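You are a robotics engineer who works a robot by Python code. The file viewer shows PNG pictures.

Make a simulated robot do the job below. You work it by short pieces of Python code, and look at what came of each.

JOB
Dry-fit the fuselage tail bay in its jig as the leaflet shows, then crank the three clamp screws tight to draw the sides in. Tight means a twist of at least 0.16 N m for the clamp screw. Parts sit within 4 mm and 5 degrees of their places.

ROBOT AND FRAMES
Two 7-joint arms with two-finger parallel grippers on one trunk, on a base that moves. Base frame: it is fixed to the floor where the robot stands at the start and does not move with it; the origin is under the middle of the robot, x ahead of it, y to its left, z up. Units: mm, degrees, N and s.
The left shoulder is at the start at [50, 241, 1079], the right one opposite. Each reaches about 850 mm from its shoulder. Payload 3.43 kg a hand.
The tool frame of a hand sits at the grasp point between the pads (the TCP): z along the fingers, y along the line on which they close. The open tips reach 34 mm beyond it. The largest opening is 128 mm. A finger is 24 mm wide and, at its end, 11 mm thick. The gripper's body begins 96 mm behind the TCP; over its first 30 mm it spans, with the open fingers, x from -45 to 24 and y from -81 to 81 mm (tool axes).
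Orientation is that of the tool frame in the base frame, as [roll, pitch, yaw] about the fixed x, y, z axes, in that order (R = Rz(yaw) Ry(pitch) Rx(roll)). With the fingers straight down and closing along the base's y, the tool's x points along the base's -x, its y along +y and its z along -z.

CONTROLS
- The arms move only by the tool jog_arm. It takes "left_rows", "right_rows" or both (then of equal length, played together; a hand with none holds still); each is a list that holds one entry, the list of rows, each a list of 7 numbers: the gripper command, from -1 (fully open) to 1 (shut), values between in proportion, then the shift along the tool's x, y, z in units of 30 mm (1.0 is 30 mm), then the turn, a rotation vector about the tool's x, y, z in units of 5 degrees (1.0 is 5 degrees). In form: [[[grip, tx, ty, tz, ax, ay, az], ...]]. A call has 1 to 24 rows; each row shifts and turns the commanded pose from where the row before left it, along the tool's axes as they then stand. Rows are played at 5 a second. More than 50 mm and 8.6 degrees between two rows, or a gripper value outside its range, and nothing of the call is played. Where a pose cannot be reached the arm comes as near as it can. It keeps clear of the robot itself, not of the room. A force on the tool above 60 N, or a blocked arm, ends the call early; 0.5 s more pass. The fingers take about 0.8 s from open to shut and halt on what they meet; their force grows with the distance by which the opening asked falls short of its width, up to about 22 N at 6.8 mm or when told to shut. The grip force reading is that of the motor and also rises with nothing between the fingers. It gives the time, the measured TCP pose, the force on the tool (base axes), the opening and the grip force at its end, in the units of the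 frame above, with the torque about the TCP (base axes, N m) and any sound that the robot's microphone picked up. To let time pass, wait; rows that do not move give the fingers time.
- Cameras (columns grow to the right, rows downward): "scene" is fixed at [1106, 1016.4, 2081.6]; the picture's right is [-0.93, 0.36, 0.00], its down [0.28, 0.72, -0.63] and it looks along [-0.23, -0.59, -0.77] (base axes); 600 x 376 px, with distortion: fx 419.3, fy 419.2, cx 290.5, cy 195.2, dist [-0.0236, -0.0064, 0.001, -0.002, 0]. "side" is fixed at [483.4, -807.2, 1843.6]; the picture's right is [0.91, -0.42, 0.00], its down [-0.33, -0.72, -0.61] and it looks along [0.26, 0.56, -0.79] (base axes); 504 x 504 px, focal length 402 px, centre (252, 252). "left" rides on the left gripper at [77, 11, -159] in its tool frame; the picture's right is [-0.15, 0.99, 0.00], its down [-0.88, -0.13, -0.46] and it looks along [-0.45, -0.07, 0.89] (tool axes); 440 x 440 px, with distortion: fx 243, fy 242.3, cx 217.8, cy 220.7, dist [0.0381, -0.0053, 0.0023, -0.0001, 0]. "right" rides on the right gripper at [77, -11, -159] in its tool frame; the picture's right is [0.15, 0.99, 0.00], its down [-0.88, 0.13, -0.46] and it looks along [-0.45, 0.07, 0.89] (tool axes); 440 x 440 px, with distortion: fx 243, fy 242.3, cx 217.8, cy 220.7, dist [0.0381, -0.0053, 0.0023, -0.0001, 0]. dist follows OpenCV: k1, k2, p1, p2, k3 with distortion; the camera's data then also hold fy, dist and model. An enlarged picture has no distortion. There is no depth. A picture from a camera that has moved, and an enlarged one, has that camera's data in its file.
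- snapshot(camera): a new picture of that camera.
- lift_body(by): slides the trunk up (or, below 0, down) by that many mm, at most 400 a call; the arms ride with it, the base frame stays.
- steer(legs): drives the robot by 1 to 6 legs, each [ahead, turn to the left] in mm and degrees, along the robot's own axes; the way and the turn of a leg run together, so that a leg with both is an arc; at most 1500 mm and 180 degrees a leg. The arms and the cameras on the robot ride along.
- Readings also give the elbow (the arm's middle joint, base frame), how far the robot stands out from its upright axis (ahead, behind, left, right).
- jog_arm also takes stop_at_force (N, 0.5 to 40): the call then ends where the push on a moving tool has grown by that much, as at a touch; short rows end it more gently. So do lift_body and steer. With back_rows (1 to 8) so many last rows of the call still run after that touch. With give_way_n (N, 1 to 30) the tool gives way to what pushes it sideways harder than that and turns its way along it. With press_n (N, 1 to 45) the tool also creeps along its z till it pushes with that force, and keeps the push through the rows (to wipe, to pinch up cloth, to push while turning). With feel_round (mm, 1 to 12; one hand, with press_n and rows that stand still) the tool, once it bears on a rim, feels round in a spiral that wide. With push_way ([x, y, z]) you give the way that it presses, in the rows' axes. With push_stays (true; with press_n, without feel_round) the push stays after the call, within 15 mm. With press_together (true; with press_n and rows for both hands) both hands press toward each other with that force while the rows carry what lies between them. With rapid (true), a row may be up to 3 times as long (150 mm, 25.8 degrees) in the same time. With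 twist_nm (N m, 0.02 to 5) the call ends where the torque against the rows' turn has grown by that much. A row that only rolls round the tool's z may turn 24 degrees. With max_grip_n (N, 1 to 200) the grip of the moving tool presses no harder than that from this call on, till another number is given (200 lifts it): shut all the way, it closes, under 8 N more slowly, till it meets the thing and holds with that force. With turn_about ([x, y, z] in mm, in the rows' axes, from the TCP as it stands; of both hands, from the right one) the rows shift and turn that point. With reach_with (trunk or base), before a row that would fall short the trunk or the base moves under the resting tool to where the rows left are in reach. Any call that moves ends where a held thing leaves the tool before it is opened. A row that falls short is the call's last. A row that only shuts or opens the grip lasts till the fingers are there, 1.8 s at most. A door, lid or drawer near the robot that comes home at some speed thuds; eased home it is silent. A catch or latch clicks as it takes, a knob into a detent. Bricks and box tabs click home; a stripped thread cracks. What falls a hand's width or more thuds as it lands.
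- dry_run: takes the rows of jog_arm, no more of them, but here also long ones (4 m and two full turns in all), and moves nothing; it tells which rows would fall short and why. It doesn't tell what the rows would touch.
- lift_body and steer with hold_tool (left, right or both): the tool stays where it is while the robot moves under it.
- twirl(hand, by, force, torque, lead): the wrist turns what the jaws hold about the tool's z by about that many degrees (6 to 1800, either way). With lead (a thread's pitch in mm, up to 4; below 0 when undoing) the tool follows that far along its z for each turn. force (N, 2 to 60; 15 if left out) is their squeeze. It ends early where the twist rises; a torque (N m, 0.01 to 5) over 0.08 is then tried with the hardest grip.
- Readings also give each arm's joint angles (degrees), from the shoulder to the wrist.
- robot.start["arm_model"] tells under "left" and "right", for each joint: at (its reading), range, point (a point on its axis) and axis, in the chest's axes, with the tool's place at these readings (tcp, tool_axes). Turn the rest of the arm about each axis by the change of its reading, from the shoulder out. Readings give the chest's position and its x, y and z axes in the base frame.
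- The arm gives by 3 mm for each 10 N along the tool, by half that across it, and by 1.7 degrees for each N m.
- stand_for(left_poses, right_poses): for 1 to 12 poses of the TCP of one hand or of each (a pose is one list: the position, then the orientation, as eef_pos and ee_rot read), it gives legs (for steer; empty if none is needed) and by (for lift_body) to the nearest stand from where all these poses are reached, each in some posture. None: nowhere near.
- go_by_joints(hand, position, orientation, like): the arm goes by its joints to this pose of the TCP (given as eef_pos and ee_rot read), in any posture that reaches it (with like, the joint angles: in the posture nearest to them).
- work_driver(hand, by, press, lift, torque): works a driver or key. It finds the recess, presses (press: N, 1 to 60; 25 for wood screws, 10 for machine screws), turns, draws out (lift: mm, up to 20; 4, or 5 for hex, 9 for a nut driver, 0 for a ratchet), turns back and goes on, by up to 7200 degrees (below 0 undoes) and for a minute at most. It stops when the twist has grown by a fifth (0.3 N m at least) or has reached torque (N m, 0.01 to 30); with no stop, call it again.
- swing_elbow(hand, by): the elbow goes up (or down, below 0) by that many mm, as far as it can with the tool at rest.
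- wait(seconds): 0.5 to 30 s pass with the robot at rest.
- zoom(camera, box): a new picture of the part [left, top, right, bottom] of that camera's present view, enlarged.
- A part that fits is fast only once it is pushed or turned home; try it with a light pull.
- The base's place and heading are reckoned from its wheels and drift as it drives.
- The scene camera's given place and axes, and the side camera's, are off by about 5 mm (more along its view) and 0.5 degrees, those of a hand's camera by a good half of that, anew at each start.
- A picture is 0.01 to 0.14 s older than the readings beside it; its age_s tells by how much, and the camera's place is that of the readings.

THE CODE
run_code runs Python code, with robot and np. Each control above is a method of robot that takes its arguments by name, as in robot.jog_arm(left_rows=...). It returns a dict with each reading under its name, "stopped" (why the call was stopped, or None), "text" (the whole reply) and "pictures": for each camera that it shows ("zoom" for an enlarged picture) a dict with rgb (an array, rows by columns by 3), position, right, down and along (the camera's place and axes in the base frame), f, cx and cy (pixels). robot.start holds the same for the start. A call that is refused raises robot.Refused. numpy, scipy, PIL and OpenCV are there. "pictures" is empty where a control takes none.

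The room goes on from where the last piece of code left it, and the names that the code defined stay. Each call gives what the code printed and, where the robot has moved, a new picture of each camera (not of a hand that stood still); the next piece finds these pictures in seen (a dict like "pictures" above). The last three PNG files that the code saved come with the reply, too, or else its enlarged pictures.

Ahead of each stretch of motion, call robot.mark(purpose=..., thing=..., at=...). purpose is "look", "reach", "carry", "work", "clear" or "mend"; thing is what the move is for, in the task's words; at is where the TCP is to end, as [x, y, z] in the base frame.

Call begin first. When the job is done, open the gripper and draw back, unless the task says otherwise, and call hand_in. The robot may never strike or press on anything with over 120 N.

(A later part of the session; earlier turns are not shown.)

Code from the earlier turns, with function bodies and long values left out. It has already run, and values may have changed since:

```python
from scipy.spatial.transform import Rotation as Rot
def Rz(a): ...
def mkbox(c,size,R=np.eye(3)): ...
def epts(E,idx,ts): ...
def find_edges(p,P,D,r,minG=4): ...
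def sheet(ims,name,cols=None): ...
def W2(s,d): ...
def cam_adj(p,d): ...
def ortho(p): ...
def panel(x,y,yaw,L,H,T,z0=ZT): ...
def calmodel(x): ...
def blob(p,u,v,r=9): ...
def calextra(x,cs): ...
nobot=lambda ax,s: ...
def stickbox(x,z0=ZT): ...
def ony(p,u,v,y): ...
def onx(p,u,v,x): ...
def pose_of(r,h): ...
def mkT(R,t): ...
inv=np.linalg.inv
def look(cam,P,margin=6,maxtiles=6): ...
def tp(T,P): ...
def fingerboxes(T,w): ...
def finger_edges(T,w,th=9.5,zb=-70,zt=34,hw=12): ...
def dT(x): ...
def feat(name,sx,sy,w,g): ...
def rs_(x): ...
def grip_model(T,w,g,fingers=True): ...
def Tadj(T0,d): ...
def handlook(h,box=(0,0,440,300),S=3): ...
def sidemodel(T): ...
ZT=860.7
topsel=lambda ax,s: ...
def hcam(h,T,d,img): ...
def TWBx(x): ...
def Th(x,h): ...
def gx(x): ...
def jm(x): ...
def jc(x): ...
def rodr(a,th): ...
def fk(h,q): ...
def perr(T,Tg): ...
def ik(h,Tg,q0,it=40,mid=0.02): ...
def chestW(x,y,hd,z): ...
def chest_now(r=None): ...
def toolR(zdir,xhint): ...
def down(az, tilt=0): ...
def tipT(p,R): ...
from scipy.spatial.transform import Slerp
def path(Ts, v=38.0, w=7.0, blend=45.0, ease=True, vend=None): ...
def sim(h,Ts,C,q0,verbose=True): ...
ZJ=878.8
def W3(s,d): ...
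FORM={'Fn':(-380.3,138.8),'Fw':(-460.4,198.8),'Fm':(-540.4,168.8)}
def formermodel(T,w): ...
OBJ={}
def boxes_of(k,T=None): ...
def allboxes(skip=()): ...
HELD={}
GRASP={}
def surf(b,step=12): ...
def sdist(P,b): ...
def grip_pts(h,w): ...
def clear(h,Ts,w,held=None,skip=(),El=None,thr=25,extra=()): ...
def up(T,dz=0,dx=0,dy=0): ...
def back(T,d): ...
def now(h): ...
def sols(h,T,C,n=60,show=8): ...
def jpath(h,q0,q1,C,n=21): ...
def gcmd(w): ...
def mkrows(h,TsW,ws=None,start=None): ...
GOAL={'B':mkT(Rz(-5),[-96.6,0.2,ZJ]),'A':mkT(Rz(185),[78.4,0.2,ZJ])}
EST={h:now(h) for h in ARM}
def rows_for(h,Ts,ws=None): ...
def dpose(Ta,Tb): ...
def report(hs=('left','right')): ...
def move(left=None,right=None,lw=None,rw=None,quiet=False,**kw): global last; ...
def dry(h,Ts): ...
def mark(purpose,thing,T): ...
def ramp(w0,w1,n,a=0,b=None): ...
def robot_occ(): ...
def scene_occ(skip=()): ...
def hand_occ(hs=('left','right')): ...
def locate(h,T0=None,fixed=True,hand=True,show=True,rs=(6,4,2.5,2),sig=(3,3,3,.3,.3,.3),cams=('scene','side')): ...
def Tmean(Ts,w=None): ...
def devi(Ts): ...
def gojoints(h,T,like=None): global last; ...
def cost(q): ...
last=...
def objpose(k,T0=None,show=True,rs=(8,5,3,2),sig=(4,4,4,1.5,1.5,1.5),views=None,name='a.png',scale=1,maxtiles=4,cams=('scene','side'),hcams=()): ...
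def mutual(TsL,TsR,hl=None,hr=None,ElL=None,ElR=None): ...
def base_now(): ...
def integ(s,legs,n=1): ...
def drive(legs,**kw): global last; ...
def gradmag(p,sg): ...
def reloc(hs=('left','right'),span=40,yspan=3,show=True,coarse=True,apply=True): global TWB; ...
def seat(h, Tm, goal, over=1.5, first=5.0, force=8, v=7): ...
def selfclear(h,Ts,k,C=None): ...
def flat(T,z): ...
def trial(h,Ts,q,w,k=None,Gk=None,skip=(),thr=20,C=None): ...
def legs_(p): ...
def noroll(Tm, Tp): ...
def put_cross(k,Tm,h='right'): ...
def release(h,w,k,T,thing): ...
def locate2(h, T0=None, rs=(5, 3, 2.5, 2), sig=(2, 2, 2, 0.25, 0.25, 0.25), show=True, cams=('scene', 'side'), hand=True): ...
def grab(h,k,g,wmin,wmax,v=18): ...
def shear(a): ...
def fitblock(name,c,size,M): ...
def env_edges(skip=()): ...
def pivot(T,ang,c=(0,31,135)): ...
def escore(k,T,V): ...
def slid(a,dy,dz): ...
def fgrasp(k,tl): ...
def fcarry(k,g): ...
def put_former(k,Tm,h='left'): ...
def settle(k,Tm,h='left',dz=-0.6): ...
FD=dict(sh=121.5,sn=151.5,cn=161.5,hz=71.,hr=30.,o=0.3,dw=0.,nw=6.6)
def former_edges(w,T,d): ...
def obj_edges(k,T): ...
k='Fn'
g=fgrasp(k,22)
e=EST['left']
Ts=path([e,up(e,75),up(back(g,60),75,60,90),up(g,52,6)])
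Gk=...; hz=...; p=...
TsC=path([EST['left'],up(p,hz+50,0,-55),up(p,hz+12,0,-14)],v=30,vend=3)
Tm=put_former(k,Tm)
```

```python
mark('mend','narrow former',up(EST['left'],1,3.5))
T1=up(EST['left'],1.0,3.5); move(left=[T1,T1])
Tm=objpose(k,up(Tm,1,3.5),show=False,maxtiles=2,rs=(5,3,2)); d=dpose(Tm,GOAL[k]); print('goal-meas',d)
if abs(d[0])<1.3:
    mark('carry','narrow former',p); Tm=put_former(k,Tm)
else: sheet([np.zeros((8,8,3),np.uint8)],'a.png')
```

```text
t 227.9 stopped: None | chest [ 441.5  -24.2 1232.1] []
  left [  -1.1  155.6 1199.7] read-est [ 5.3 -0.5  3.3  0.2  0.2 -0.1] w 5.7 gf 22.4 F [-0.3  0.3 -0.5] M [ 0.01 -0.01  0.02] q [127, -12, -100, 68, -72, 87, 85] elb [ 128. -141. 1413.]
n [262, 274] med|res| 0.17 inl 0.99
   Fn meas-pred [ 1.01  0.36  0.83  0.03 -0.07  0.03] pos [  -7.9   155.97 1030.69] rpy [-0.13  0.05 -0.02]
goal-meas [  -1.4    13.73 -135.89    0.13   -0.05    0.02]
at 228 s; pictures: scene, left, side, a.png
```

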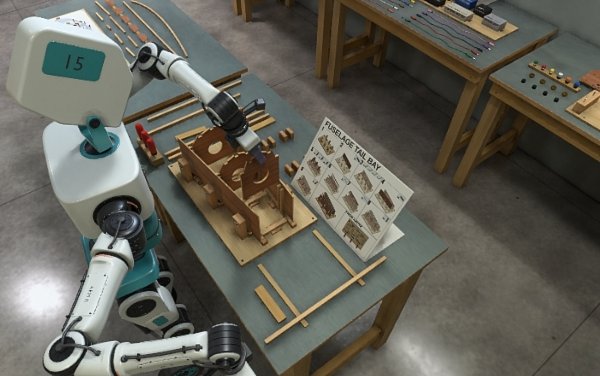

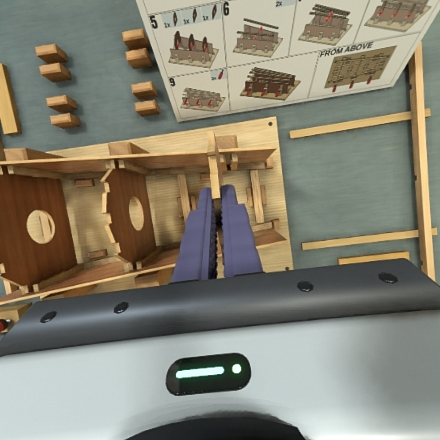

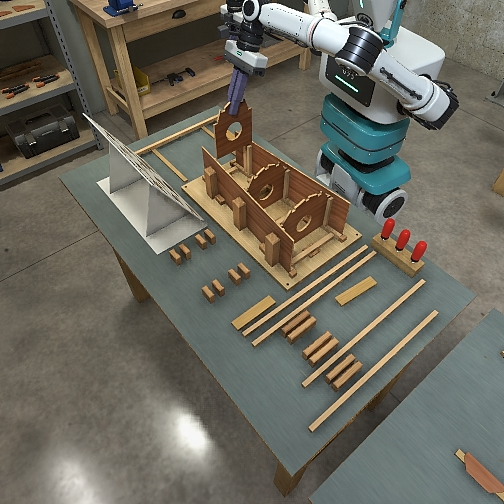

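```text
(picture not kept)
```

```python
mark('carry','narrow former',p)
GOAL[k][0,3]=-8.2; Tm=put_former(k,Tm); GOAL[k][0,3]=-9.3
```

```text
t 234.2 stopped: None | chest [ 441.9  -24.4 1232.9] []
  left [  -4.7  169.5 1063.6] read-est [ 2.1 -0.   5.   0.1  0.2 -0.2] w 5.7 gf 21.8 F [-0.1  0.   1.8] M [-0.04 -0.17  0.01] q [113, -14, -106, 74, -84, 77, 95] elb [ 100. -124. 1342.]
n [142, 131] med|res| 0.13 inl 0.98
   Fn meas-pred [-1.95  0.41  2.19 -0.1  -0.02 -0.03] pos [-10.15 170.11 894.99] rpy [-0.1  -0.02 -0.03]
goal-meas [ 1.95 -0.41 -0.19  0.1   0.02  0.03]
at 234 s; pictures: scene, left, side, a.png
```

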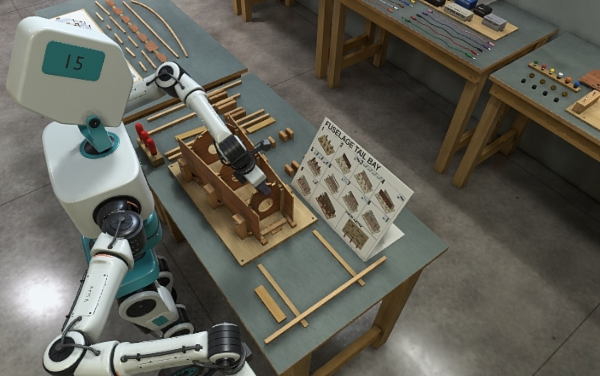

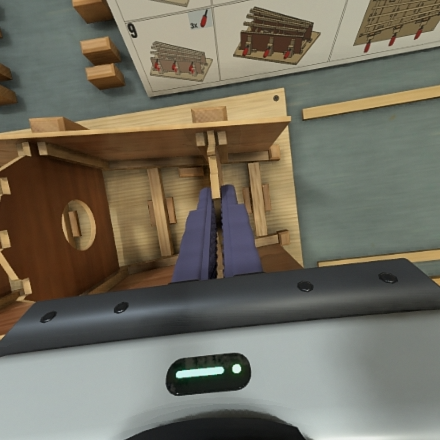

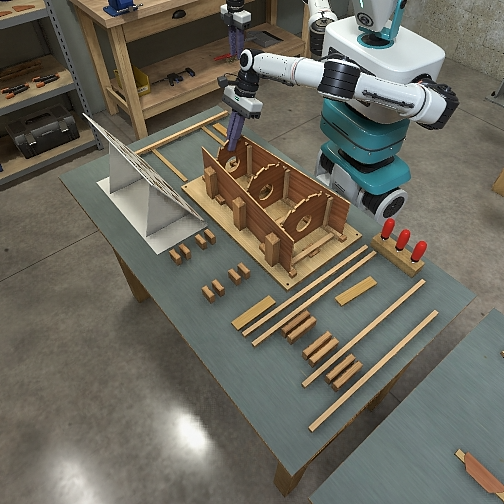

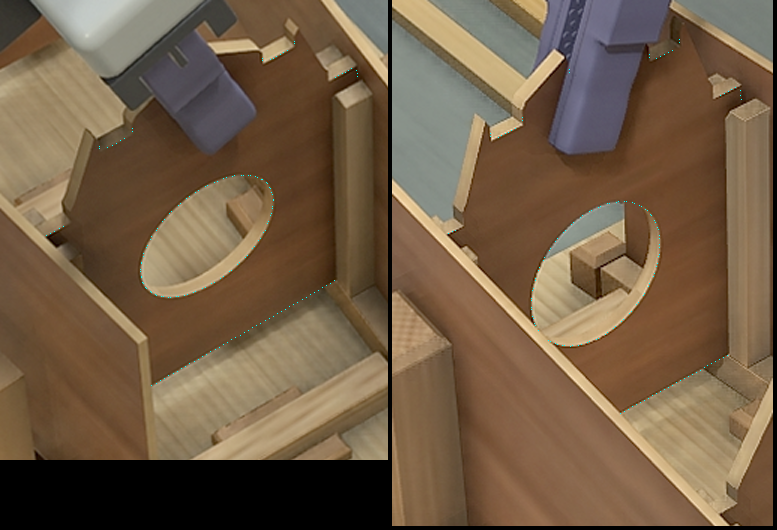

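```python
release('left',26,k,flat(Tm,ZJ+16),'narrow former'); EST['left']=Tmean([now('left'),Tm@GRASP['left']],[1,1])
def former_boxes(T,w):
    R=T[:3,:3]; o=w/4+0.3; B=[mkbox(tp(T,[0,0,61.5]),[w,6,123],R),mkbox(tp(T,[0,0,125.5]),[w-26,6,5],R)]
    x0,x1=w/2-13,o+9.5
    for z0 in range(128,153,5):
        hw=x0+(x1-x0)*(z0+2.5-128)/(161-128); B.append(mkbox(tp(T,[0,0,z0+2.5]),[2*hw,6,5],R))
    B.append(mkbox(tp(T,[0,0,158]),[2*(o-7),6,10],R))
    for s in (-1,1):
        B.append(mkbox(tp(T,[s*(o+9.5),0,157]),[5,6,8],R)); B.append(mkbox(tp(T,[s*(o/2-4),0,166.5]),[o-22,6,7],R))
    return B
formermodel=former_boxes
def sgrasp(k,off,depth,flip=True):
    T=OBJ[k]; az=np.degrees(np.arctan2(T[1,0],T[0,0])); return tipT(tp(T,[off,0,8-depth]),down(az if flip else az+180,0))
ZL=ZJ+142
SG={'S4':mkT(Rz(265),[-87.9,-0.2,ZL]),'S2':mkT(Rz(275),[69.6,-0.2,ZL])}
k='S4'; g=sgrasp(k,30,7); e=EST['left']
Ts=path([e,up(e,75),up(g,225,30,110),up(g,170),up(g,22)]); q,El=trial('left',Ts+[g],last['left_joint angles'],24,thr=30)
Gk=inv(OBJ[k])@g; p=SG[k]@Gk
TsC=path([g,up(g,215),up(p,70,3),up(p,23,1.5)],vend=3.5); q,El=trial('left',TsC+[up(p,8)],q,12,k,Gk,thr=25); GRASP['left']=Gk; selfclear('left',TsC,k)
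mark('reach','rear longeron',g)
if dry('left',Ts+[g]):
    move(left=Ts,lw=ramp(26,24,len(Ts),3,6)); EST['left']=locate2('left')
```

```text
left rows 22 maxerr 0.0 margin [51.  9. 35. 43. 74. 21. 78.] end q [  93.   59. -112.   95.  -90.   71.   42.] elbow z min 1236
   near: fing-S2 4.8@21, fing-S4 6.2@21, fing-Fn 7.8@0, fing-jig 9.3@21, fing-table 9.5@21, body-B 21.5@21, fing-Fw 25.5@12
left rows 24 maxerr 0.0 margin [ 57.  41.  36.  47.  75.  16. 130.] end q [103.  18. -98.  75. -77.  90. -31.] elbow z min 1240
   near: held-B 0.4@23, held-Fw 0.6@23, held-Fn 0.6@23, held-Fm 1.1@23, fing-B 1.1@23, fing-S2 13.9@0, held-K1 15.4@0, fing-Fm 15.6@23, held-table 16.3@0, fing-jig 16.7@0, held-S2 19.0@0, held-srack 19.3@0
   held-to-body 157
dry: every row is in reach
t 239.7 stopped: None | chest [ 441.8  -24.6 1232.9] []
  left [ -68.8 -308.   924.1] read-est [ 2.9 -0.5 -1.5  0.2  0.1  0.2] w 23.8 gf 0.0 F [-0.1  0.1  0.5] M [-0.03  0.02  0.04] q [98, 60, -114, 96, -88, 73, 42] elb [ 156. -492. 1247.]
   left true-est [ 1.68  0.44 -1.23  0.34  0.07  0.32] n [208, 399] 543 inl 0.96 | read-true [ 1.19 -0.97 -0.31]
at 240 s; pictures: scene, left, side, a.png
```

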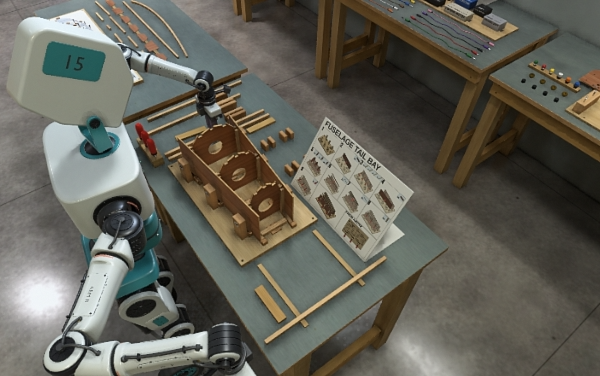

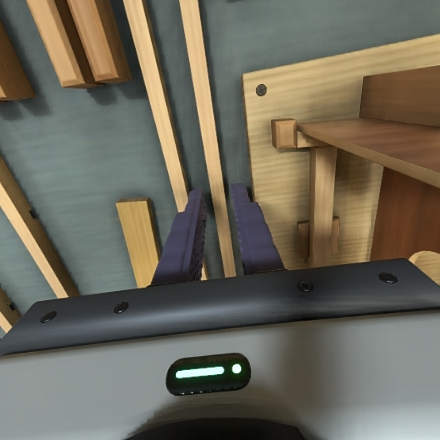

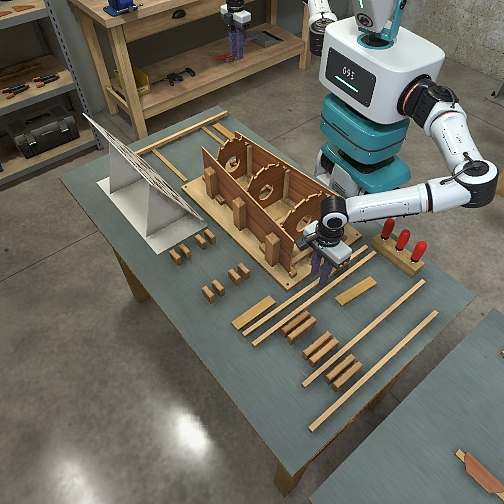

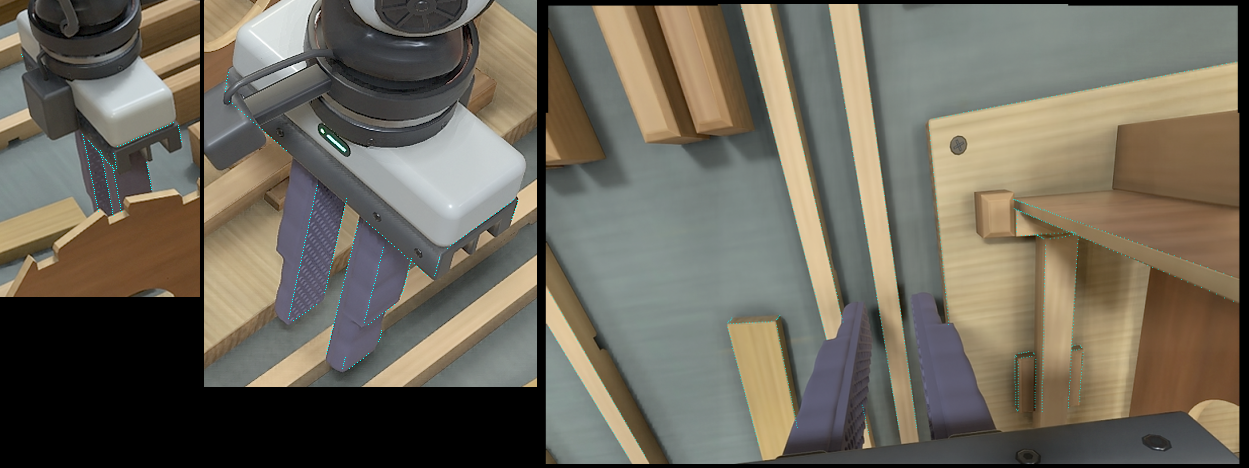

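```python
def stickpose(k,h,**kw):
    Tp=EST[h]@inv(GRASP[h]); Tm=objpose(k,Tp,maxtiles=6,rs=(7,4,2.5,2),sig=(4,4,4,1,1,1),**kw); return noroll(Tm,Tp)
def sreport(Tm,goal):
    e=[tp(Tm,[u,0,0])-tp(goal,[u,0,0]) for u in (-170,0,170)]; print('   off at y=%d,0,%d:'%(tp(goal,[-170,0,0])[1],tp(goal,[170,0,0])[1]),*[v.round(1) for v in e])
if grab('left',k,g,8,13):
    mark('carry','rear longeron',p)
    move(left=TsC); Tm=stickpose(k,'left'); sreport(Tm,SG[k])
    T=locate2('left',show=False); print('tip in stick frame',tp(inv(Tm)@T,[0,0,34]))
```

```text
grip 11.1 22.2 [0.8, -0.1, 0.0] True
t 246.3 stopped: None | chest [ 442.8  -24.2 1232.3] []
  left [ -87.4  -30.2 1075.8] read-est [ 1.6 -0.1 -3.  -0.2  0.1 -0.2] w 11.1 gf 22.1 F [-0.9 -0.5 -1. ] M [-0.06  0.01 -0.03] q [104, 18, -97, 76, -76, 91, -31] elb [  58. -292. 1304.]
n [399, 461] med|res| 0.23 inl 0.95
   S4 meas-pred [-0.11 -0.42 -1.12 -0.19 -0.83  0.03] pos [ -86.51   -0.62 1042.68] rpy [  0.84  -0.12 -94.97]
   off at y=169,0,-169: [ 1.3 -0.4 21.5] [ 1.4 -0.4 21.9] [ 1.5 -0.4 22.2]
   left true-est [-0.04 -0.19 -1.35 -0.06  0.1  -0.04] n [425, 327] 833 inl 0.93 | read-true [ 1.66  0.06 -1.6 ]
tip in stick frame [29.8  -0.03  0.71]
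at 246 s; pictures: scene, left, side, a.png
```

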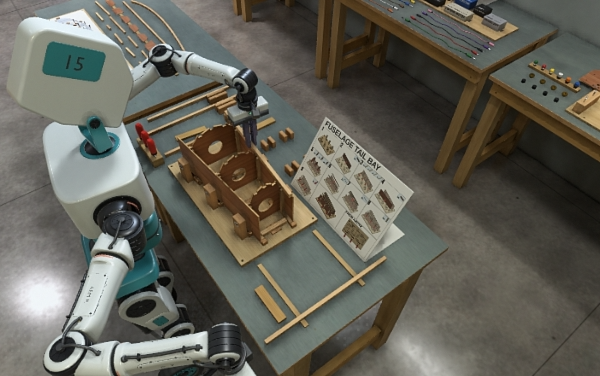

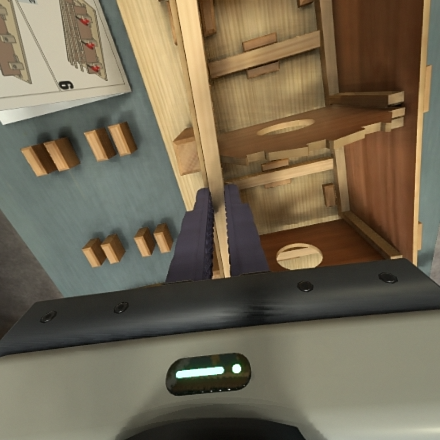

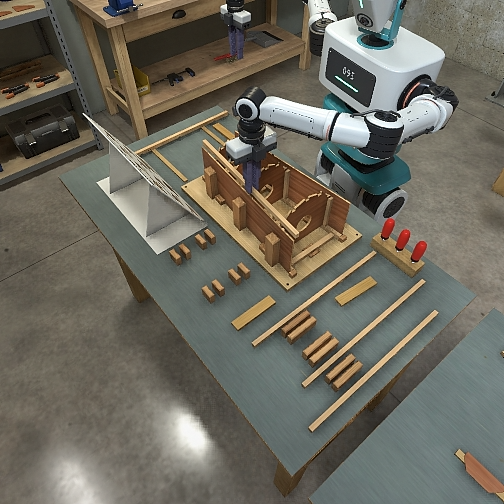

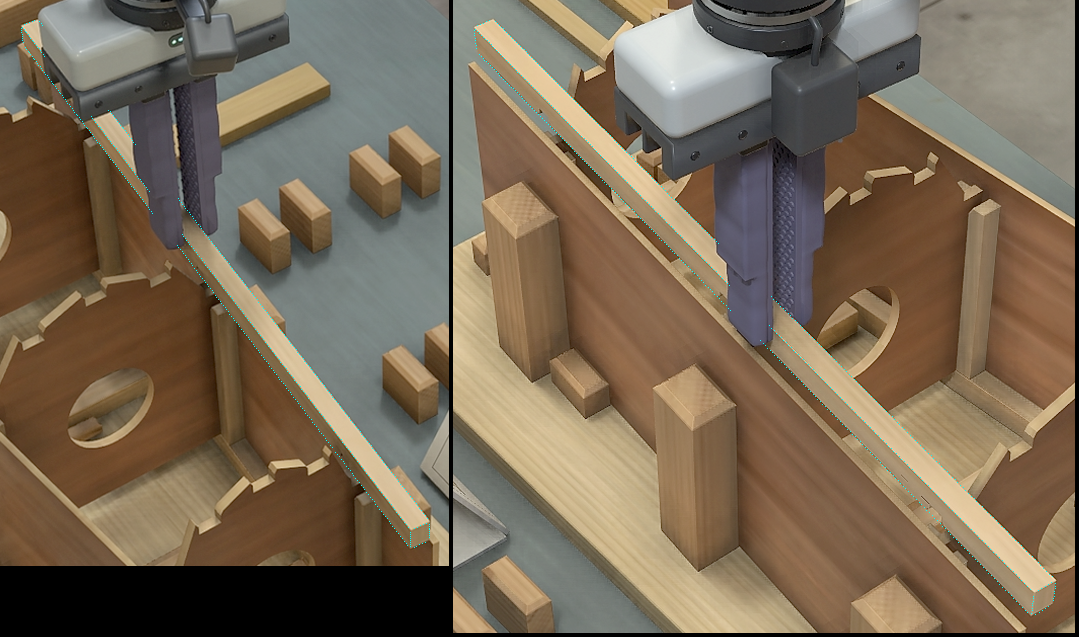

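```python
GRASP['left']=inv(Tm)@EST['left']; p=SG[k]@GRASP['left']
Ts=path([EST['left'],up(p,14,1.2),up(p,7.6,0.1)],v=5,blend=2,vend=2); move(left=Ts,stop_at_force=3)
Tm=stickpose(k,'left'); sreport(Tm,SG[k])
```

```text
t 247.6 stopped: None | chest [ 442.8  -24.2 1232.3] []
  left [ -89.6  -30.3 1063.6] read-est [ 0.8 -0.6 -0.8 -0.3  0.1 -0.1] w 11.1 gf 22.2 F [-0.4 -0.3  0.1] M [-0.02 -0.04  0.04] q [103, 18, -98, 76, -77, 90, -30] elb [  56. -293. 1298.]
n [390, 316] med|res| 0.15 inl 0.97
   S4 meas-pred [ 0.3   0.55  0.32 -0.12  0.01  0.01] pos [ -87.5     0.35 1028.72] rpy [ -0.    -0.12 -94.99]
   off at y=169,0,-169: [0.4 0.6 7.6] [0.4 0.5 7.9] [0.4 0.5 8.3]
at 248 s; pictures: scene, left, side, a.png
```

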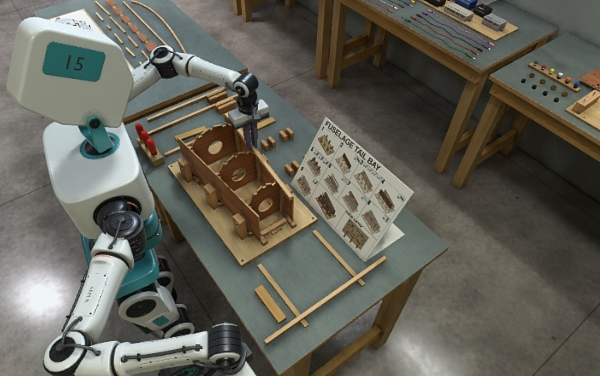

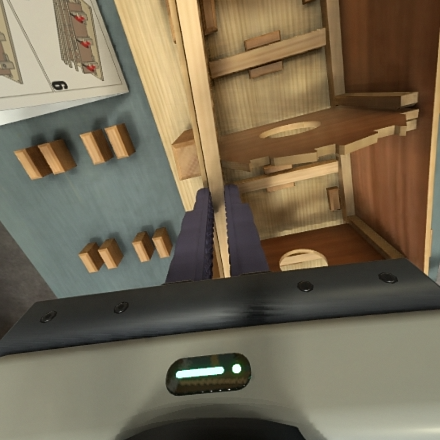

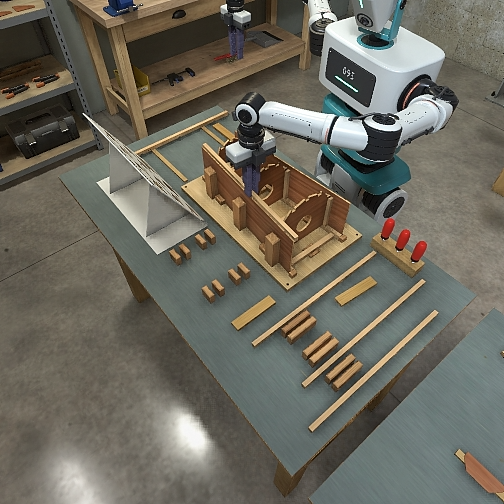

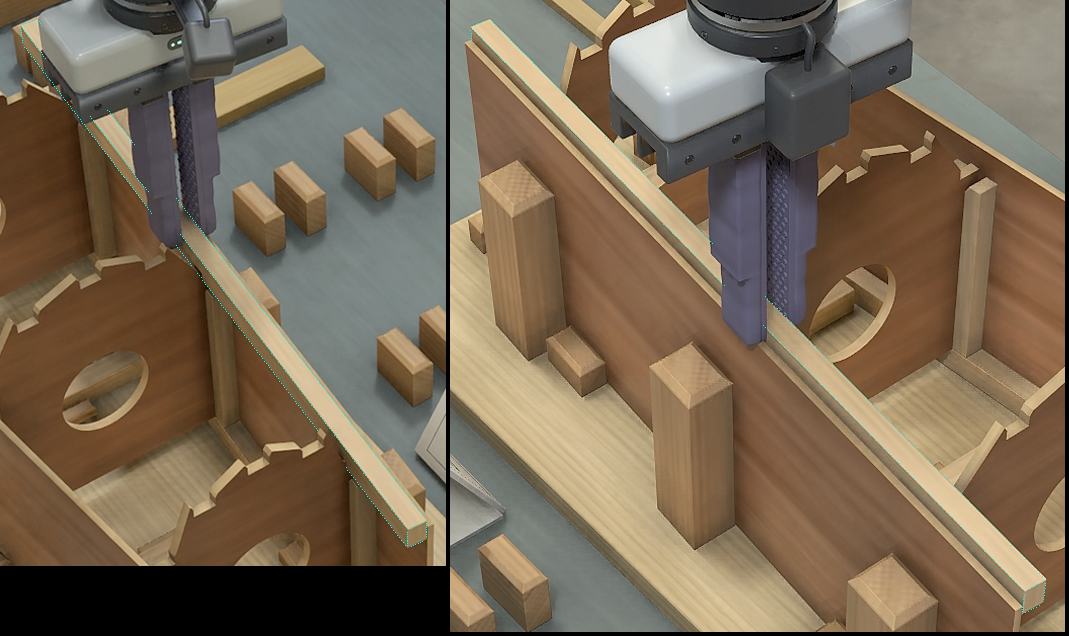

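```python
mark('clear','rear longeron',up(EST['left'],60))
move(left=[EST['left']]*2,lw=22); del HELD['left']; OBJ[k]=SG[k]
Tm=objpose(k,up(SG[k],1.5),maxtiles=6,rs=(6,4,2.5,2),sig=(2,2,3,1,1,1)); sreport(Tm,SG[k])
```

```text
t 248.6 stopped: None | chest [ 442.8  -24.2 1232.3] []
  left [ -89.6  -30.1 1063.6] read-est [ 0.7 -0.4 -0.8 -0.3  0.1 -0.1] w 22.0 gf 0.0 F [-0.2  0.1  0.4] M [-0.01  0.03  0.  ] q [103, 18, -98, 76, -77, 90, -30] elb [  56. -293. 1298.]
n [374, 315] med|res| 0.16 inl 0.98
   S4 meas-pred [-0.2  -0.86 -1.03  0.1   0.69  0.16] pos [ -88.1    -1.06 1021.27] rpy [ -0.69   0.04 -94.84]
   off at y=169,0,-169: [-0.7 -0.8  0.6] [-0.2 -0.9  0.5] [ 0.3 -0.9  0.4]
at 249 s; pictures: scene, left, side, a.png
```

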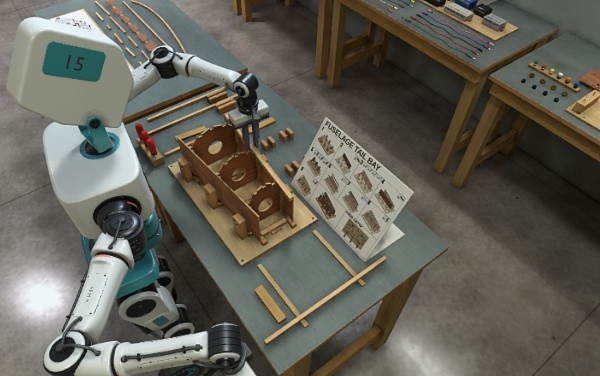

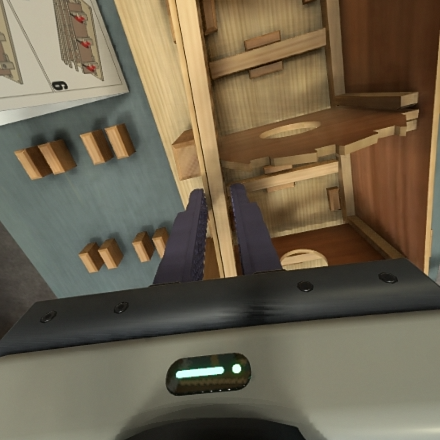

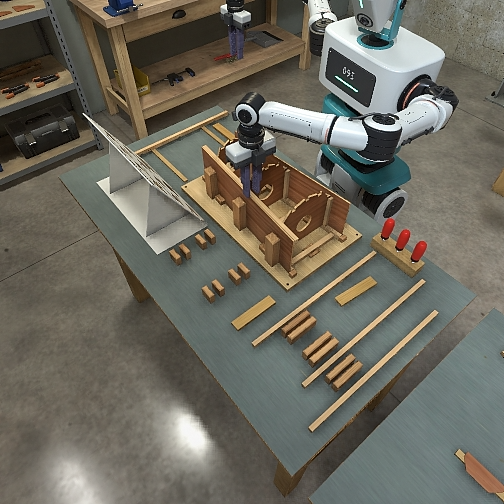

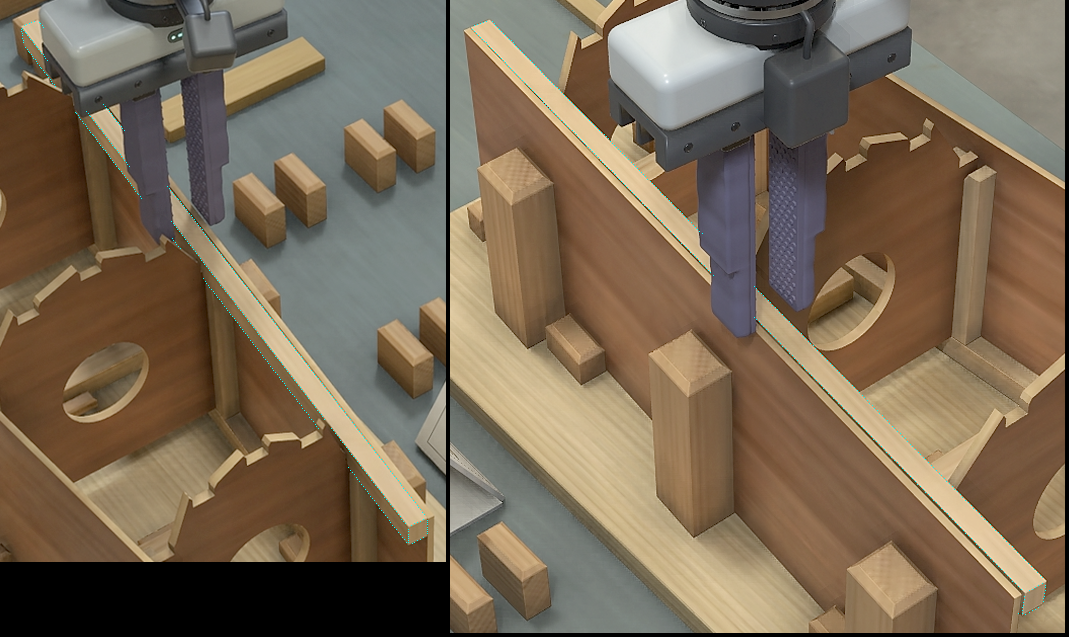

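```python
OBJ[k]=flat(Tm,ZL+0.3)
k='S2'; SG[k]=mkT(Rz(275),[69.4,-0.2,ZL]); g=sgrasp(k,30,7); e=EST['left']
Ts=path([e,up(e,65),up(g,222,0,70),up(g,150),up(g,22)]); q,El=trial('left',Ts+[g],last['left_joint angles'],26,thr=30)
Gk=inv(OBJ[k])@g; p=SG[k]@Gk
TsC=path([g,up(g,220),up(p,70,-2),up(p,23,-0.8)],vend=3.5); q,El=trial('left',TsC+[up(p,8)],q,12,k,Gk,thr=25); GRASP['left']=Gk; d=selfclear('left',TsC,k)
mark('reach','front longeron',g)
if dry('left',Ts+[g]) and d>25:
    move(left=Ts,lw=ramp(22,27,len(Ts),3,6)); EST['left']=locate2('left',show=False)
    if dry('left',[g]+TsC) and grab('left',k,g,8,13):
        mark('carry','front longeron',p)
        move(left=TsC); Tm=stickpose(k,'left'); sreport(Tm,SG[k])
        T=locate2('left',show=False); print('tip in stick frame',tp(inv(Tm)@T,[0,0,34]))
```

```text
left rows 24 maxerr 0.0 margin [ 52.  40.  33.  48.  75.  19. 129.] end q [  95.   63. -114.   94.  -89.   71.   38.] elbow z min 1239
   near: fing-S2 7.2@23, fing-table 9.5@23, fing-K2 10.3@23, fing-Fm 16.0@0, fing-B 18.0@0, fing-S4 18.9@0, fing-Fw 29.6@10
left rows 23 maxerr 0.0 margin [ 54.  48.  34.  31.  76.  15. 134.] end q [108.  25. -96. 113. -74.  85.   9.] elbow z min 1242
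   near: fing-A 1.0@22, held-Fw 1.4@22, held-Fm 1.5@22, held-A 1.8@22, held-Fn 2.4@22, held-frackFn1 13.4@0, fing-Fm 15.5@22, held-table 16.1@0, held-srack 17.0@0, fing-K2 21.7@0
   held-to-body 152
dry: every row is in reach
t 253.6 stopped: None | chest [ 441.7  -24.5 1230.6] []
  left [ -68.9 -341.3  927.2] read-est [ 0.7  0.4  1.5 -0.3 -0.1 -0.5] w 27.0 gf 0.1 F [ 0.4  0.4 -0.5] M [-0.02  0.    0.03] q [101, 63, -117, 95, -87, 73, 37] elb [ 168. -502. 1253.]
   left true-est [-0.05  0.68  1.11 -0.09 -0.07 -0.35] n [266, 401] 487 inl 0.98 | read-true [ 0.76 -0.32  0.44]
dry: every row is in reach
grip 11.2 22.4 [0.5, 0.2, 0.0] True
t 260.0 stopped: None | chest [ 440.9  -23.8 1234.5] []
  left [  73.1  -29.5 1079. ] read-est [ 1.9  0.6  0.2 -0.3  0.2  0. ] w 11.1 gf 22.0 F [-1.   0.3 -0.4] M [-0.01  0.01 -0.03] q [111, 25, -96, 112, -72, 86, 9] elb [  71. -326. 1334.]
n [407, 479] med|res| 0.28 inl 0.96
   S2 meas-pred [ 0.57 -0.02 -0.64 -0.16 -1.23  0.03] pos [  69.17   -0.22 1043.16] rpy [  1.21  -0.27 -84.98]
   off at y=169,0,-169: [-0.3 -0.  21.6] [-0.2 -0.  22.4] [-0.2 -0.  23.2]
   left true-est [ 0.46  1.31 -0.18 -0.2   0.06  0.09] n [412, 309] 987 inl 0.90 | read-true [ 1.41 -0.76  0.43]
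tip in stick frame [28.78 -0.05  1.32]
at 260 s; pictures: scene, left, side, a.png
```

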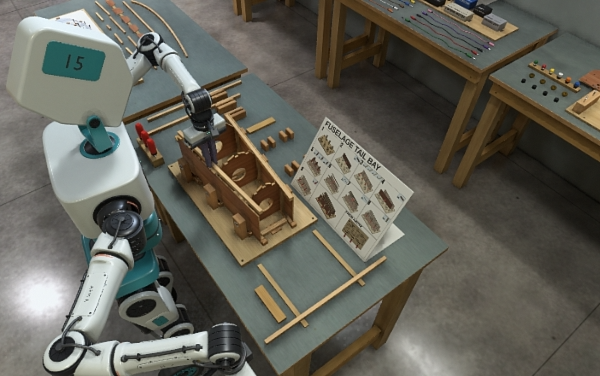

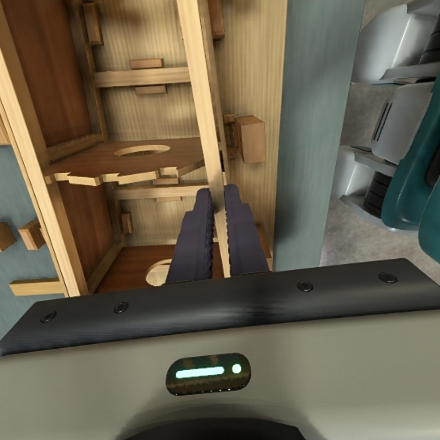

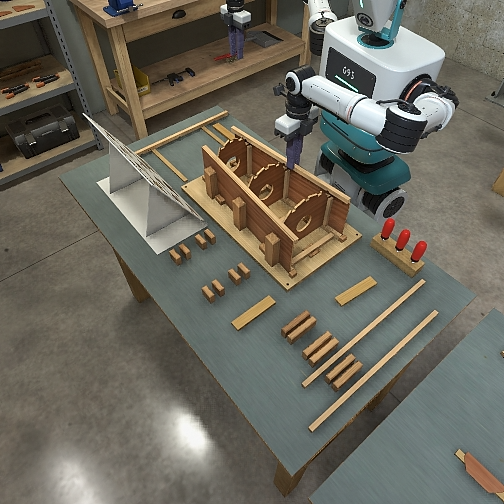

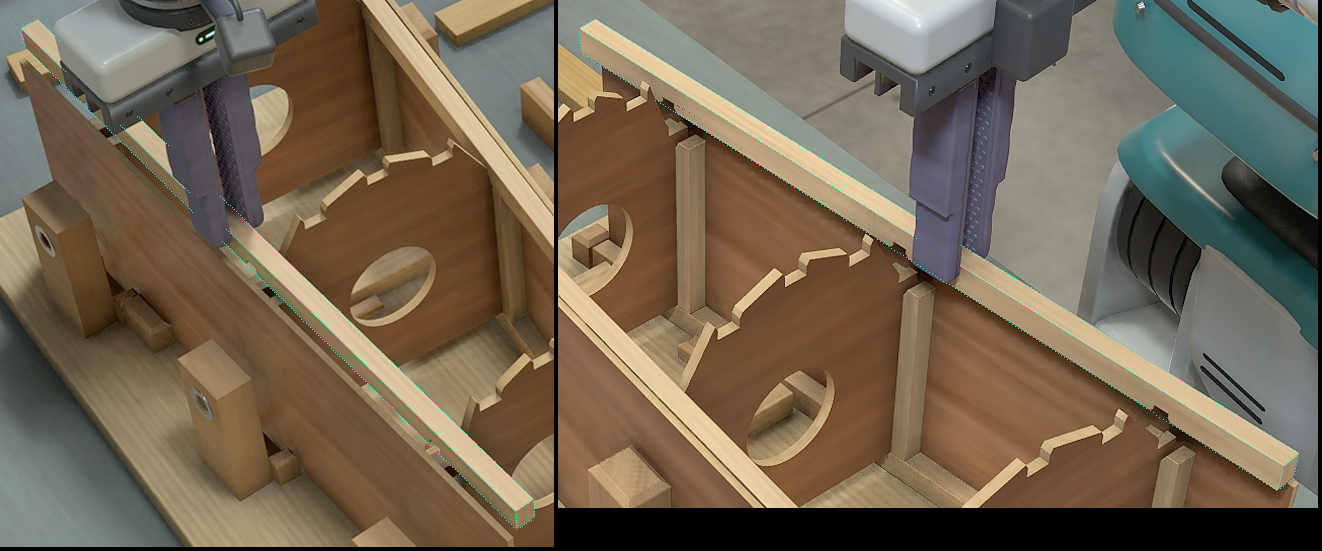

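```python
GRASP['left']=inv(Tm)@EST['left']; p=SG[k]@GRASP['left']
Ts=path([EST['left'],up(p,14,0.2),up(p,7.0,0.4)],v=5,blend=2,vend=2); move(left=Ts,stop_at_force=3)
Tm=stickpose(k,'left',show=False); sreport(Tm,SG[k]); d=Tm[:3,3]-SG[k][:3,3]
if abs(d[0])<1.5 and abs(d[1])<1.3 and d[2]<9:
    mark('clear','front longeron',up(EST['left'],60))
    move(left=[EST['left']]*2,lw=22); del HELD['left']; OBJ[k]=SG[k]
    Tm=objpose(k,up(SG[k],1.5),maxtiles=6,rs=(6,4,2.5,2),sig=(2,2,3,1,1,1)); sreport(Tm,SG[k])
```

```text
t 261.4 stopped: None | chest [ 440.9  -23.7 1234.5] []
  left [  72.1  -30.1 1062.9] read-est [ 0.3  0.1 -0.3 -0.6  0.   0.1] w 11.1 gf 22.4 F [-0.4 -0.6 -0.1] M [-0.02  0.04 -0.03] q [109, 25, -98, 113, -74, 84, 9] elb [  74. -327. 1324.]
n [262, 441] med|res| 0.20 inl 0.98
   S2 meas-pred [-0.29 -0.53  0.16 -0.03 -2.11  0.1 ] pos [  69.51   -0.73 1027.96] rpy [  2.1   -0.21 -84.9 ]
   off at y=169,0,-169: [-0.2 -0.6  6.5] [ 0.1 -0.5  7.2] [ 0.4 -0.5  7.8]
t 262.3 stopped: None | chest [ 440.9  -23.7 1234.5] []
  left [  71.9  -30.3 1062.9] read-est [ 0.  -0.1 -0.3 -0.2 -0.1  0.1] w 22.1 gf 0.1 F [ 0.1 -0.1  0.6] M [ 0.02 -0.03  0.  ] q [109, 25, -98, 113, -74, 84, 9] elb [  71. -329. 1323.]
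n [254, 426] med|res| 0.19 inl 0.98
   S2 meas-pred [-0.17 -0.46 -1.05  0.23 -2.11  0.11] pos [  69.23   -0.66 1021.25] rpy [  2.12   0.04 -84.89]
   off at y=169,0,-169: [-0.5 -0.5  0.6] [-0.2 -0.5  0.4] [ 0.2 -0.4  0.3]
at 262 s; pictures: scene, left, side, a.png
```

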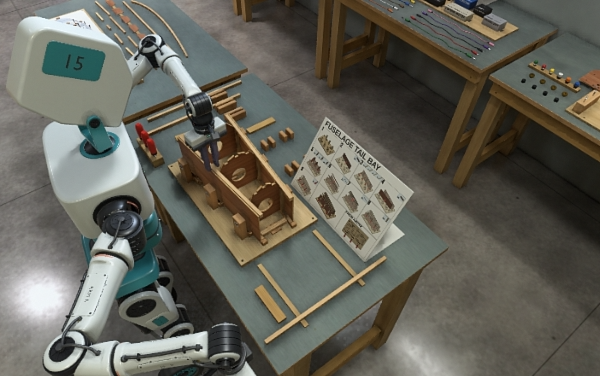

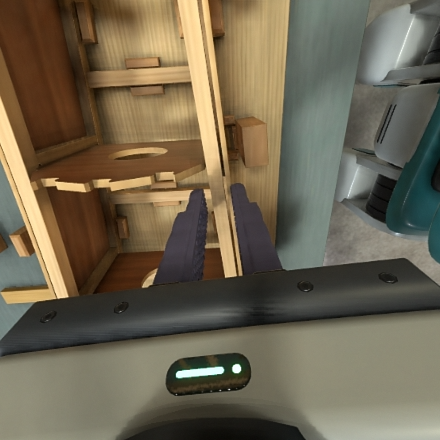

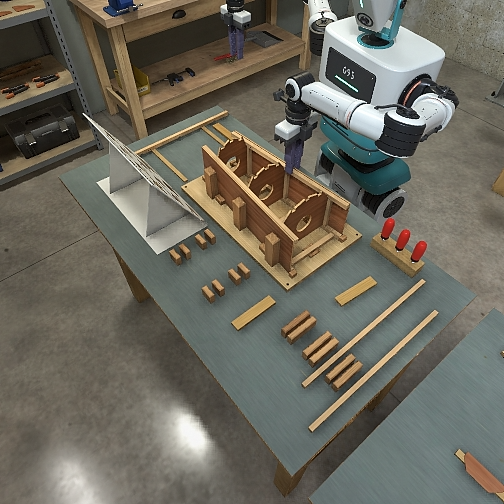

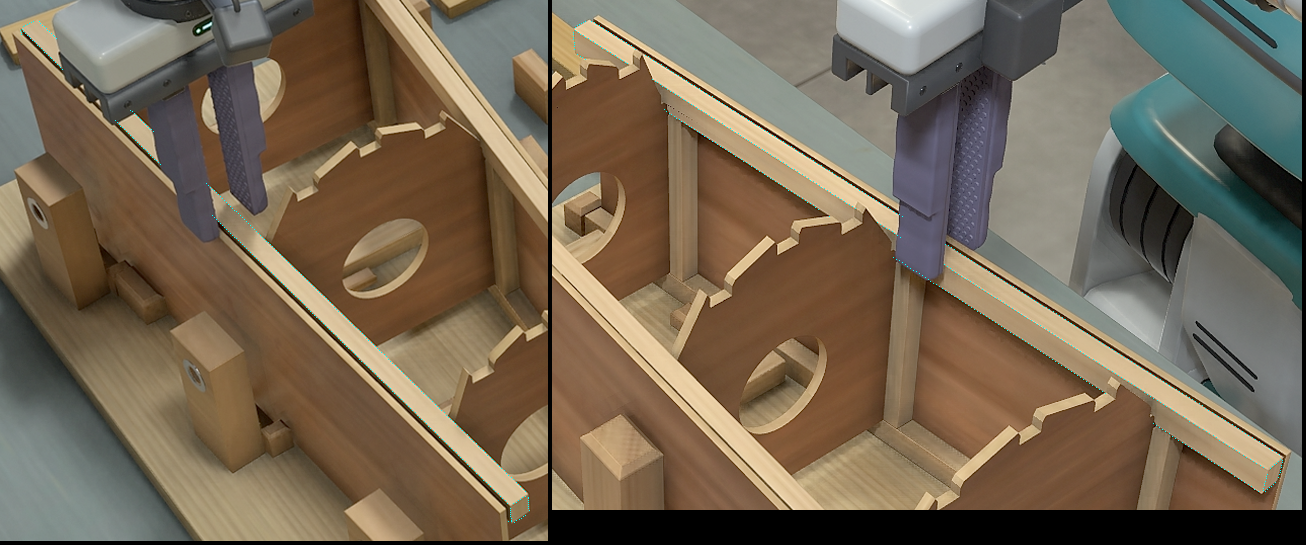

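```python
OBJ[k]=flat(Tm,ZL+0.3)
k='S3'; g=sgrasp(k,38,11); e=EST['left']
Ts=path([e,up(e,70),up(g,228,70,230),up(g,110),up(g,25)]); q,El=trial('left',Ts+[g],last['left_joint angles'],28,thr=30)
mark('reach','rear stringer',g)
if dry('left',Ts+[g]):
    move(left=Ts,lw=ramp(22,30,len(Ts),3,6)); EST['left']=locate2('left',show=False)
NP={}
for kk in ('Fw','Fm','Fn'):
    Tf=objpose(kk,scale=1,maxtiles=2,rs=(3,2),show=False); OBJ[kk]=Tf; o=FORM[kk][1]/4+FD['o']
    NP[kk]=tp(Tf,[[-o,0,FD['sn']],[0,0,FD['cn']],[o,0,FD['sn']]])
def sgoal(i,base):
    P=np.array([NP[kk][i] for kk in ('Fw','Fm','Fn')]); a,b=np.polyfit(P[:,1],P[:,0],1); print('notch line',P.round(1).tolist(),'dev',(P[:,0]-a*P[:,1]-b).round(2))
    y0=P[:,1].mean(); return mkT(Rz(base-np.degrees(np.arctan(a))),[b+a*y0,y0,P[:,2].mean()+3])
SG['S3']=sgoal(0,270); SG['S5']=sgoal(1,90); SG['S1']=sgoal(2,270)
sheet([np.zeros((8,8,3),np.uint8)],'a.png')
```

```text
left rows 26 maxerr 0.0 margin [ 48.  48.  36.  30.  79.  13. 134.] end q [  88.   68. -110.   52.  -77.   73.  -10.] elbow z min 1222
   near: fing-table 5.5@25, fing-S3 8.2@25, fing-Fm 16.3@0, fing-A 16.8@0, fing-S2 18.2@0
dry: every row is in reach
t 268.4 stopped: None | chest [ 441.   -23.6 1234.9] []
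  left [ -92.2 -585.9  926.8] read-est [ 0.7 -2.6  2.1 -0.1  0.3  0. ] w 29.9 gf 0.1 F [-0.1  0.3  0.7] M [-0.02 -0.01 -0.04] q [95, 69, -115, 54, -76, 75, -9] elb [ 191. -520. 1239.]
   left true-est [ 1.44 -1.54  1.46 -0.11  0.1   0.14] n [317, 349] 300 inl 0.98 | read-true [-0.73 -1.1   0.67]
n [153, 149] med|res| 0.10 inl 1.00
   Fw meas-pred [-0.   -0.31  0.07  0.02 -0.03 -0.2 ] pos [  -9.63 -170.73  894.87] rpy [ 0.02 -0.03 -0.07]
n [144, 135] med|res| 0.14 inl 0.98
   Fm meas-pred [-0.16  0.    0.06  0.06 -0.01  0.  ] pos [ -9.62  -0.68 894.86] rpy [ 0.06 -0.01 -0.07]
n [129, 99] med|res| 0.16 inl 0.98
   Fn meas-pred [ 0.02  0.08  0.17  0.49  0.04 -0.03] pos [-10.12 170.18 894.97] rpy [ 0.48  0.04 -0.06]
notch line [[-59.7, -170.7, 1047.8], [-52.2, -0.8, 1047.8], [-45.0, 168.9, 1048.0]] dev [-0.07  0.14 -0.07]
notch line [[-9.7, -170.8, 1057.9], [-9.6, -0.9, 1057.8], [-10.0, 168.8, 1057.9]] dev [-0.07  0.15 -0.07]
notch line [[40.3, -170.8, 1047.9], [32.9, -0.9, 1047.8], [25.0, 168.9, 1047.9]] dev [-0.07  0.15 -0.08]
at 268 s; pictures: scene, left, side, a.png
```

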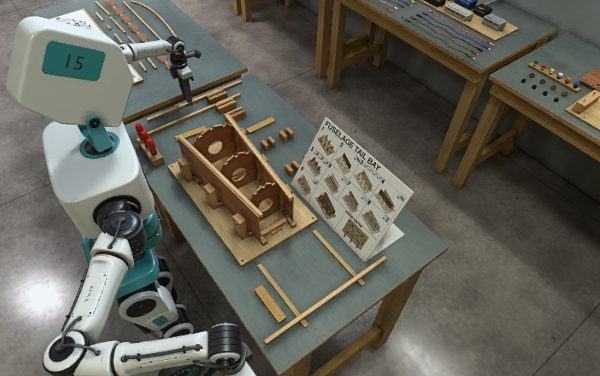

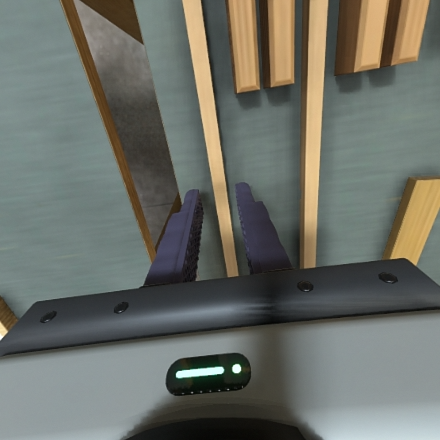

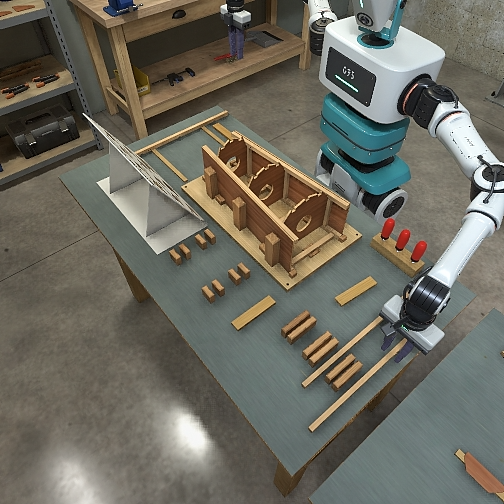

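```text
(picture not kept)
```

```python
print(k, g, now('left'))
print(HELD)
```

```text
S3 [[  -1.      0.      0.    -92.95]
 [   0.      1.      0.   -583.24]
 [   0.      0.     -1.    899.71]
 [   0.      0.      0.      1.  ]] [[  -1.      0.     -0.01  -92.25]
 [   0.      1.     -0.   -585.89]
 [   0.01   -0.     -1.    926.85]
 [   0.      0.      0.      1.  ]]
{}
at 268 s; pictures: none, as the robot has not moved
```

```python
print(EST['left'].round(2)); print(dpose(g,EST['left']))
print(SG['S3'].round(3)); print(OBJ['S3'].round(3))
Gk=inv(OBJ['S3'])@g
gg=SG['S3']@Gk; print(gg.round(2))
print(last['left_joints'] if 'left_joints' in last else [k_ for k_ in last])
```

```text
[[  -1.     -0.     -0.    -91.51]
 [  -0.      1.     -0.   -584.79]
 [   0.     -0.     -1.    926.18]
 [   0.      0.      0.      1.  ]]
[ 1.44 -1.54 26.46 -0.11  0.1   0.14]
[[  -0.04    1.      0.    -52.31]
 [  -1.     -0.04    0.     -0.86]
 [   0.      0.      1.   1050.86]
 [   0.      0.      0.      1.  ]]
[[   1.      0.      0.   -130.95]
 [  -0.      1.     -0.   -583.19]
 [  -0.      0.      1.    868.71]
 [   0.      0.      0.      1.  ]]
[[   0.04    1.      0.    -53.95]
 [   1.     -0.04    0.    -38.83]
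 [   0.      0.     -1.   1081.86]
 [   0.      0.      0.      1.  ]]
['stopped', 'text', 't', 'left_eef_pos', 'left_ee_rot', 'left_wrist_force', 'left_ft_torque', 'left_width', 'left_grip_force', 'left_joint angles', 'left_elbow', 'right_eef_pos', 'right_ee_rot', 'right_wrist_force', 'right_ft_torque', 'right_width', 'right_grip_force', 'right_joint angles', 'right_elbow', "left joints allow a turn about the tool's z of", 'trunk travel left (down, up)', 'robot x, y, heading', 'stands out', 'chest position', 'chest axes', 'pictures']
at 268 s; pictures: none, as the robot has not moved
```

```python
q0=np.array(last['left_joint angles'])
def carry_pts(g,gg,hz=1102,hover=22,lift1=60):
    # lift, swing while rising, and come down vertically
    zt=hz+(g[2,3]-OBJ[k][2,3])
    a=up(g,lift1)
    Rm=Rot.from_matrix([g[:3,:3],gg[:3,:3]]); sl=Slerp([0,1],Rm)
    b=mkT(sl(0.15).as_matrix(),[g[0,3]+0.15*(gg[0,3]-g[0,3]),g[1,3]+0.10*(gg[1,3]-g[1,3]),zt])
    c=up(gg,zt-gg[2,3]+6)
    return [g,a,b,c,up(gg,hover)]
Ts=path(carry_pts(g,gg,hz=1098,hover=24),v=42,w=7,blend=50)
qe,El=trial('left',[EST['left']]+Ts,q0,12,k='S3',Gk=Gk,thr=35)
for T in Ts[::2]: print((T@inv(Gk))[:3,3].round(0), np.degrees(np.arctan2((T@inv(Gk))[1,0],(T@inv(Gk))[0,0])).round(0))
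print(OBJ.keys())
```

```text
left rows 21 maxerr 0.0 margin [ 52.  45.  33.  51.  78.  11. 149.] end q [109.  22. -98.  84. -72.  92. -23.] elbow z min 1232
   near: held-Fn 9.0@20, held-Fw 9.1@20, held-Fm 9.1@20, held-frackFm-1 17.1@1, held-table 18.2@1, fing-table 23.2@1, fing-Fm 24.8@20, fing-Fw 34.5@15
[-131. -583.  886.] -0.0
[-130. -569.  966.] -3.0
[-126. -540. 1045.] -10.0
[-121. -488. 1096.] -18.0
[-112. -400. 1099.] -31.0
[-101. -311. 1100.] -45.0
[ -89. -223. 1101.] -58.0
[ -75. -137. 1102.] -71.0
[ -61.  -53. 1103.] -84.0
[ -52.   -1. 1086.] -92.0
dict_keys(['Fn', 'Fw', 'Fm', 'W0', 'W1', 'W2', 'A', 'B', 'S1', 'S2', 'S3', 'S4', 'S5', 'C1', 'C2', 'C3', 'C4', 'K1', 'K2', 'K3'])
at 268 s; pictures: none, as the robot has not moved
```

```python
if grab('left','S3',g,8,13):
    mark('carry','rear stringer',gg)
    Ts=path(carry_pts(g,gg,hz=1098,hover=20),v=42,w=7,blend=45)
    move(left=Ts,lw=0)
    Tm=stickpose('S3','left'); sreport(Tm,SG['S3'])
```

```text
grip 11.1 21.5 [0.4, 0.6, -0.5] True
t 274.7 stopped: None | chest [ 440.4  -25.7 1233.2] []
  left [ -53.3  -36.4 1100.9] read-est [ 0.6  2.5 -0.9 -0.3  0.   0.3] w 11.1 gf 21.8 F [-0.4 -0.4 -0.4] M [-0.   -0.01  0.04] q [110, 21, -99, 84, -72, 90, -22] elb [  68. -311. 1330.]
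n [391, 460] med|res| 0.26 inl 0.95
   S3 meas-pred [-0.4   4.11 -0.67 -0.48 -1.02  0.32] pos [ -52.71    3.25 1070.19] rpy [  1.04  -0.44 -92.15]
   off at y=168,0,-170: [-1.4  4.1 18. ] [-0.4  4.1 19.3] [ 0.5  4.1 20.6]
at 275 s; pictures: scene, left, side, a.png
```

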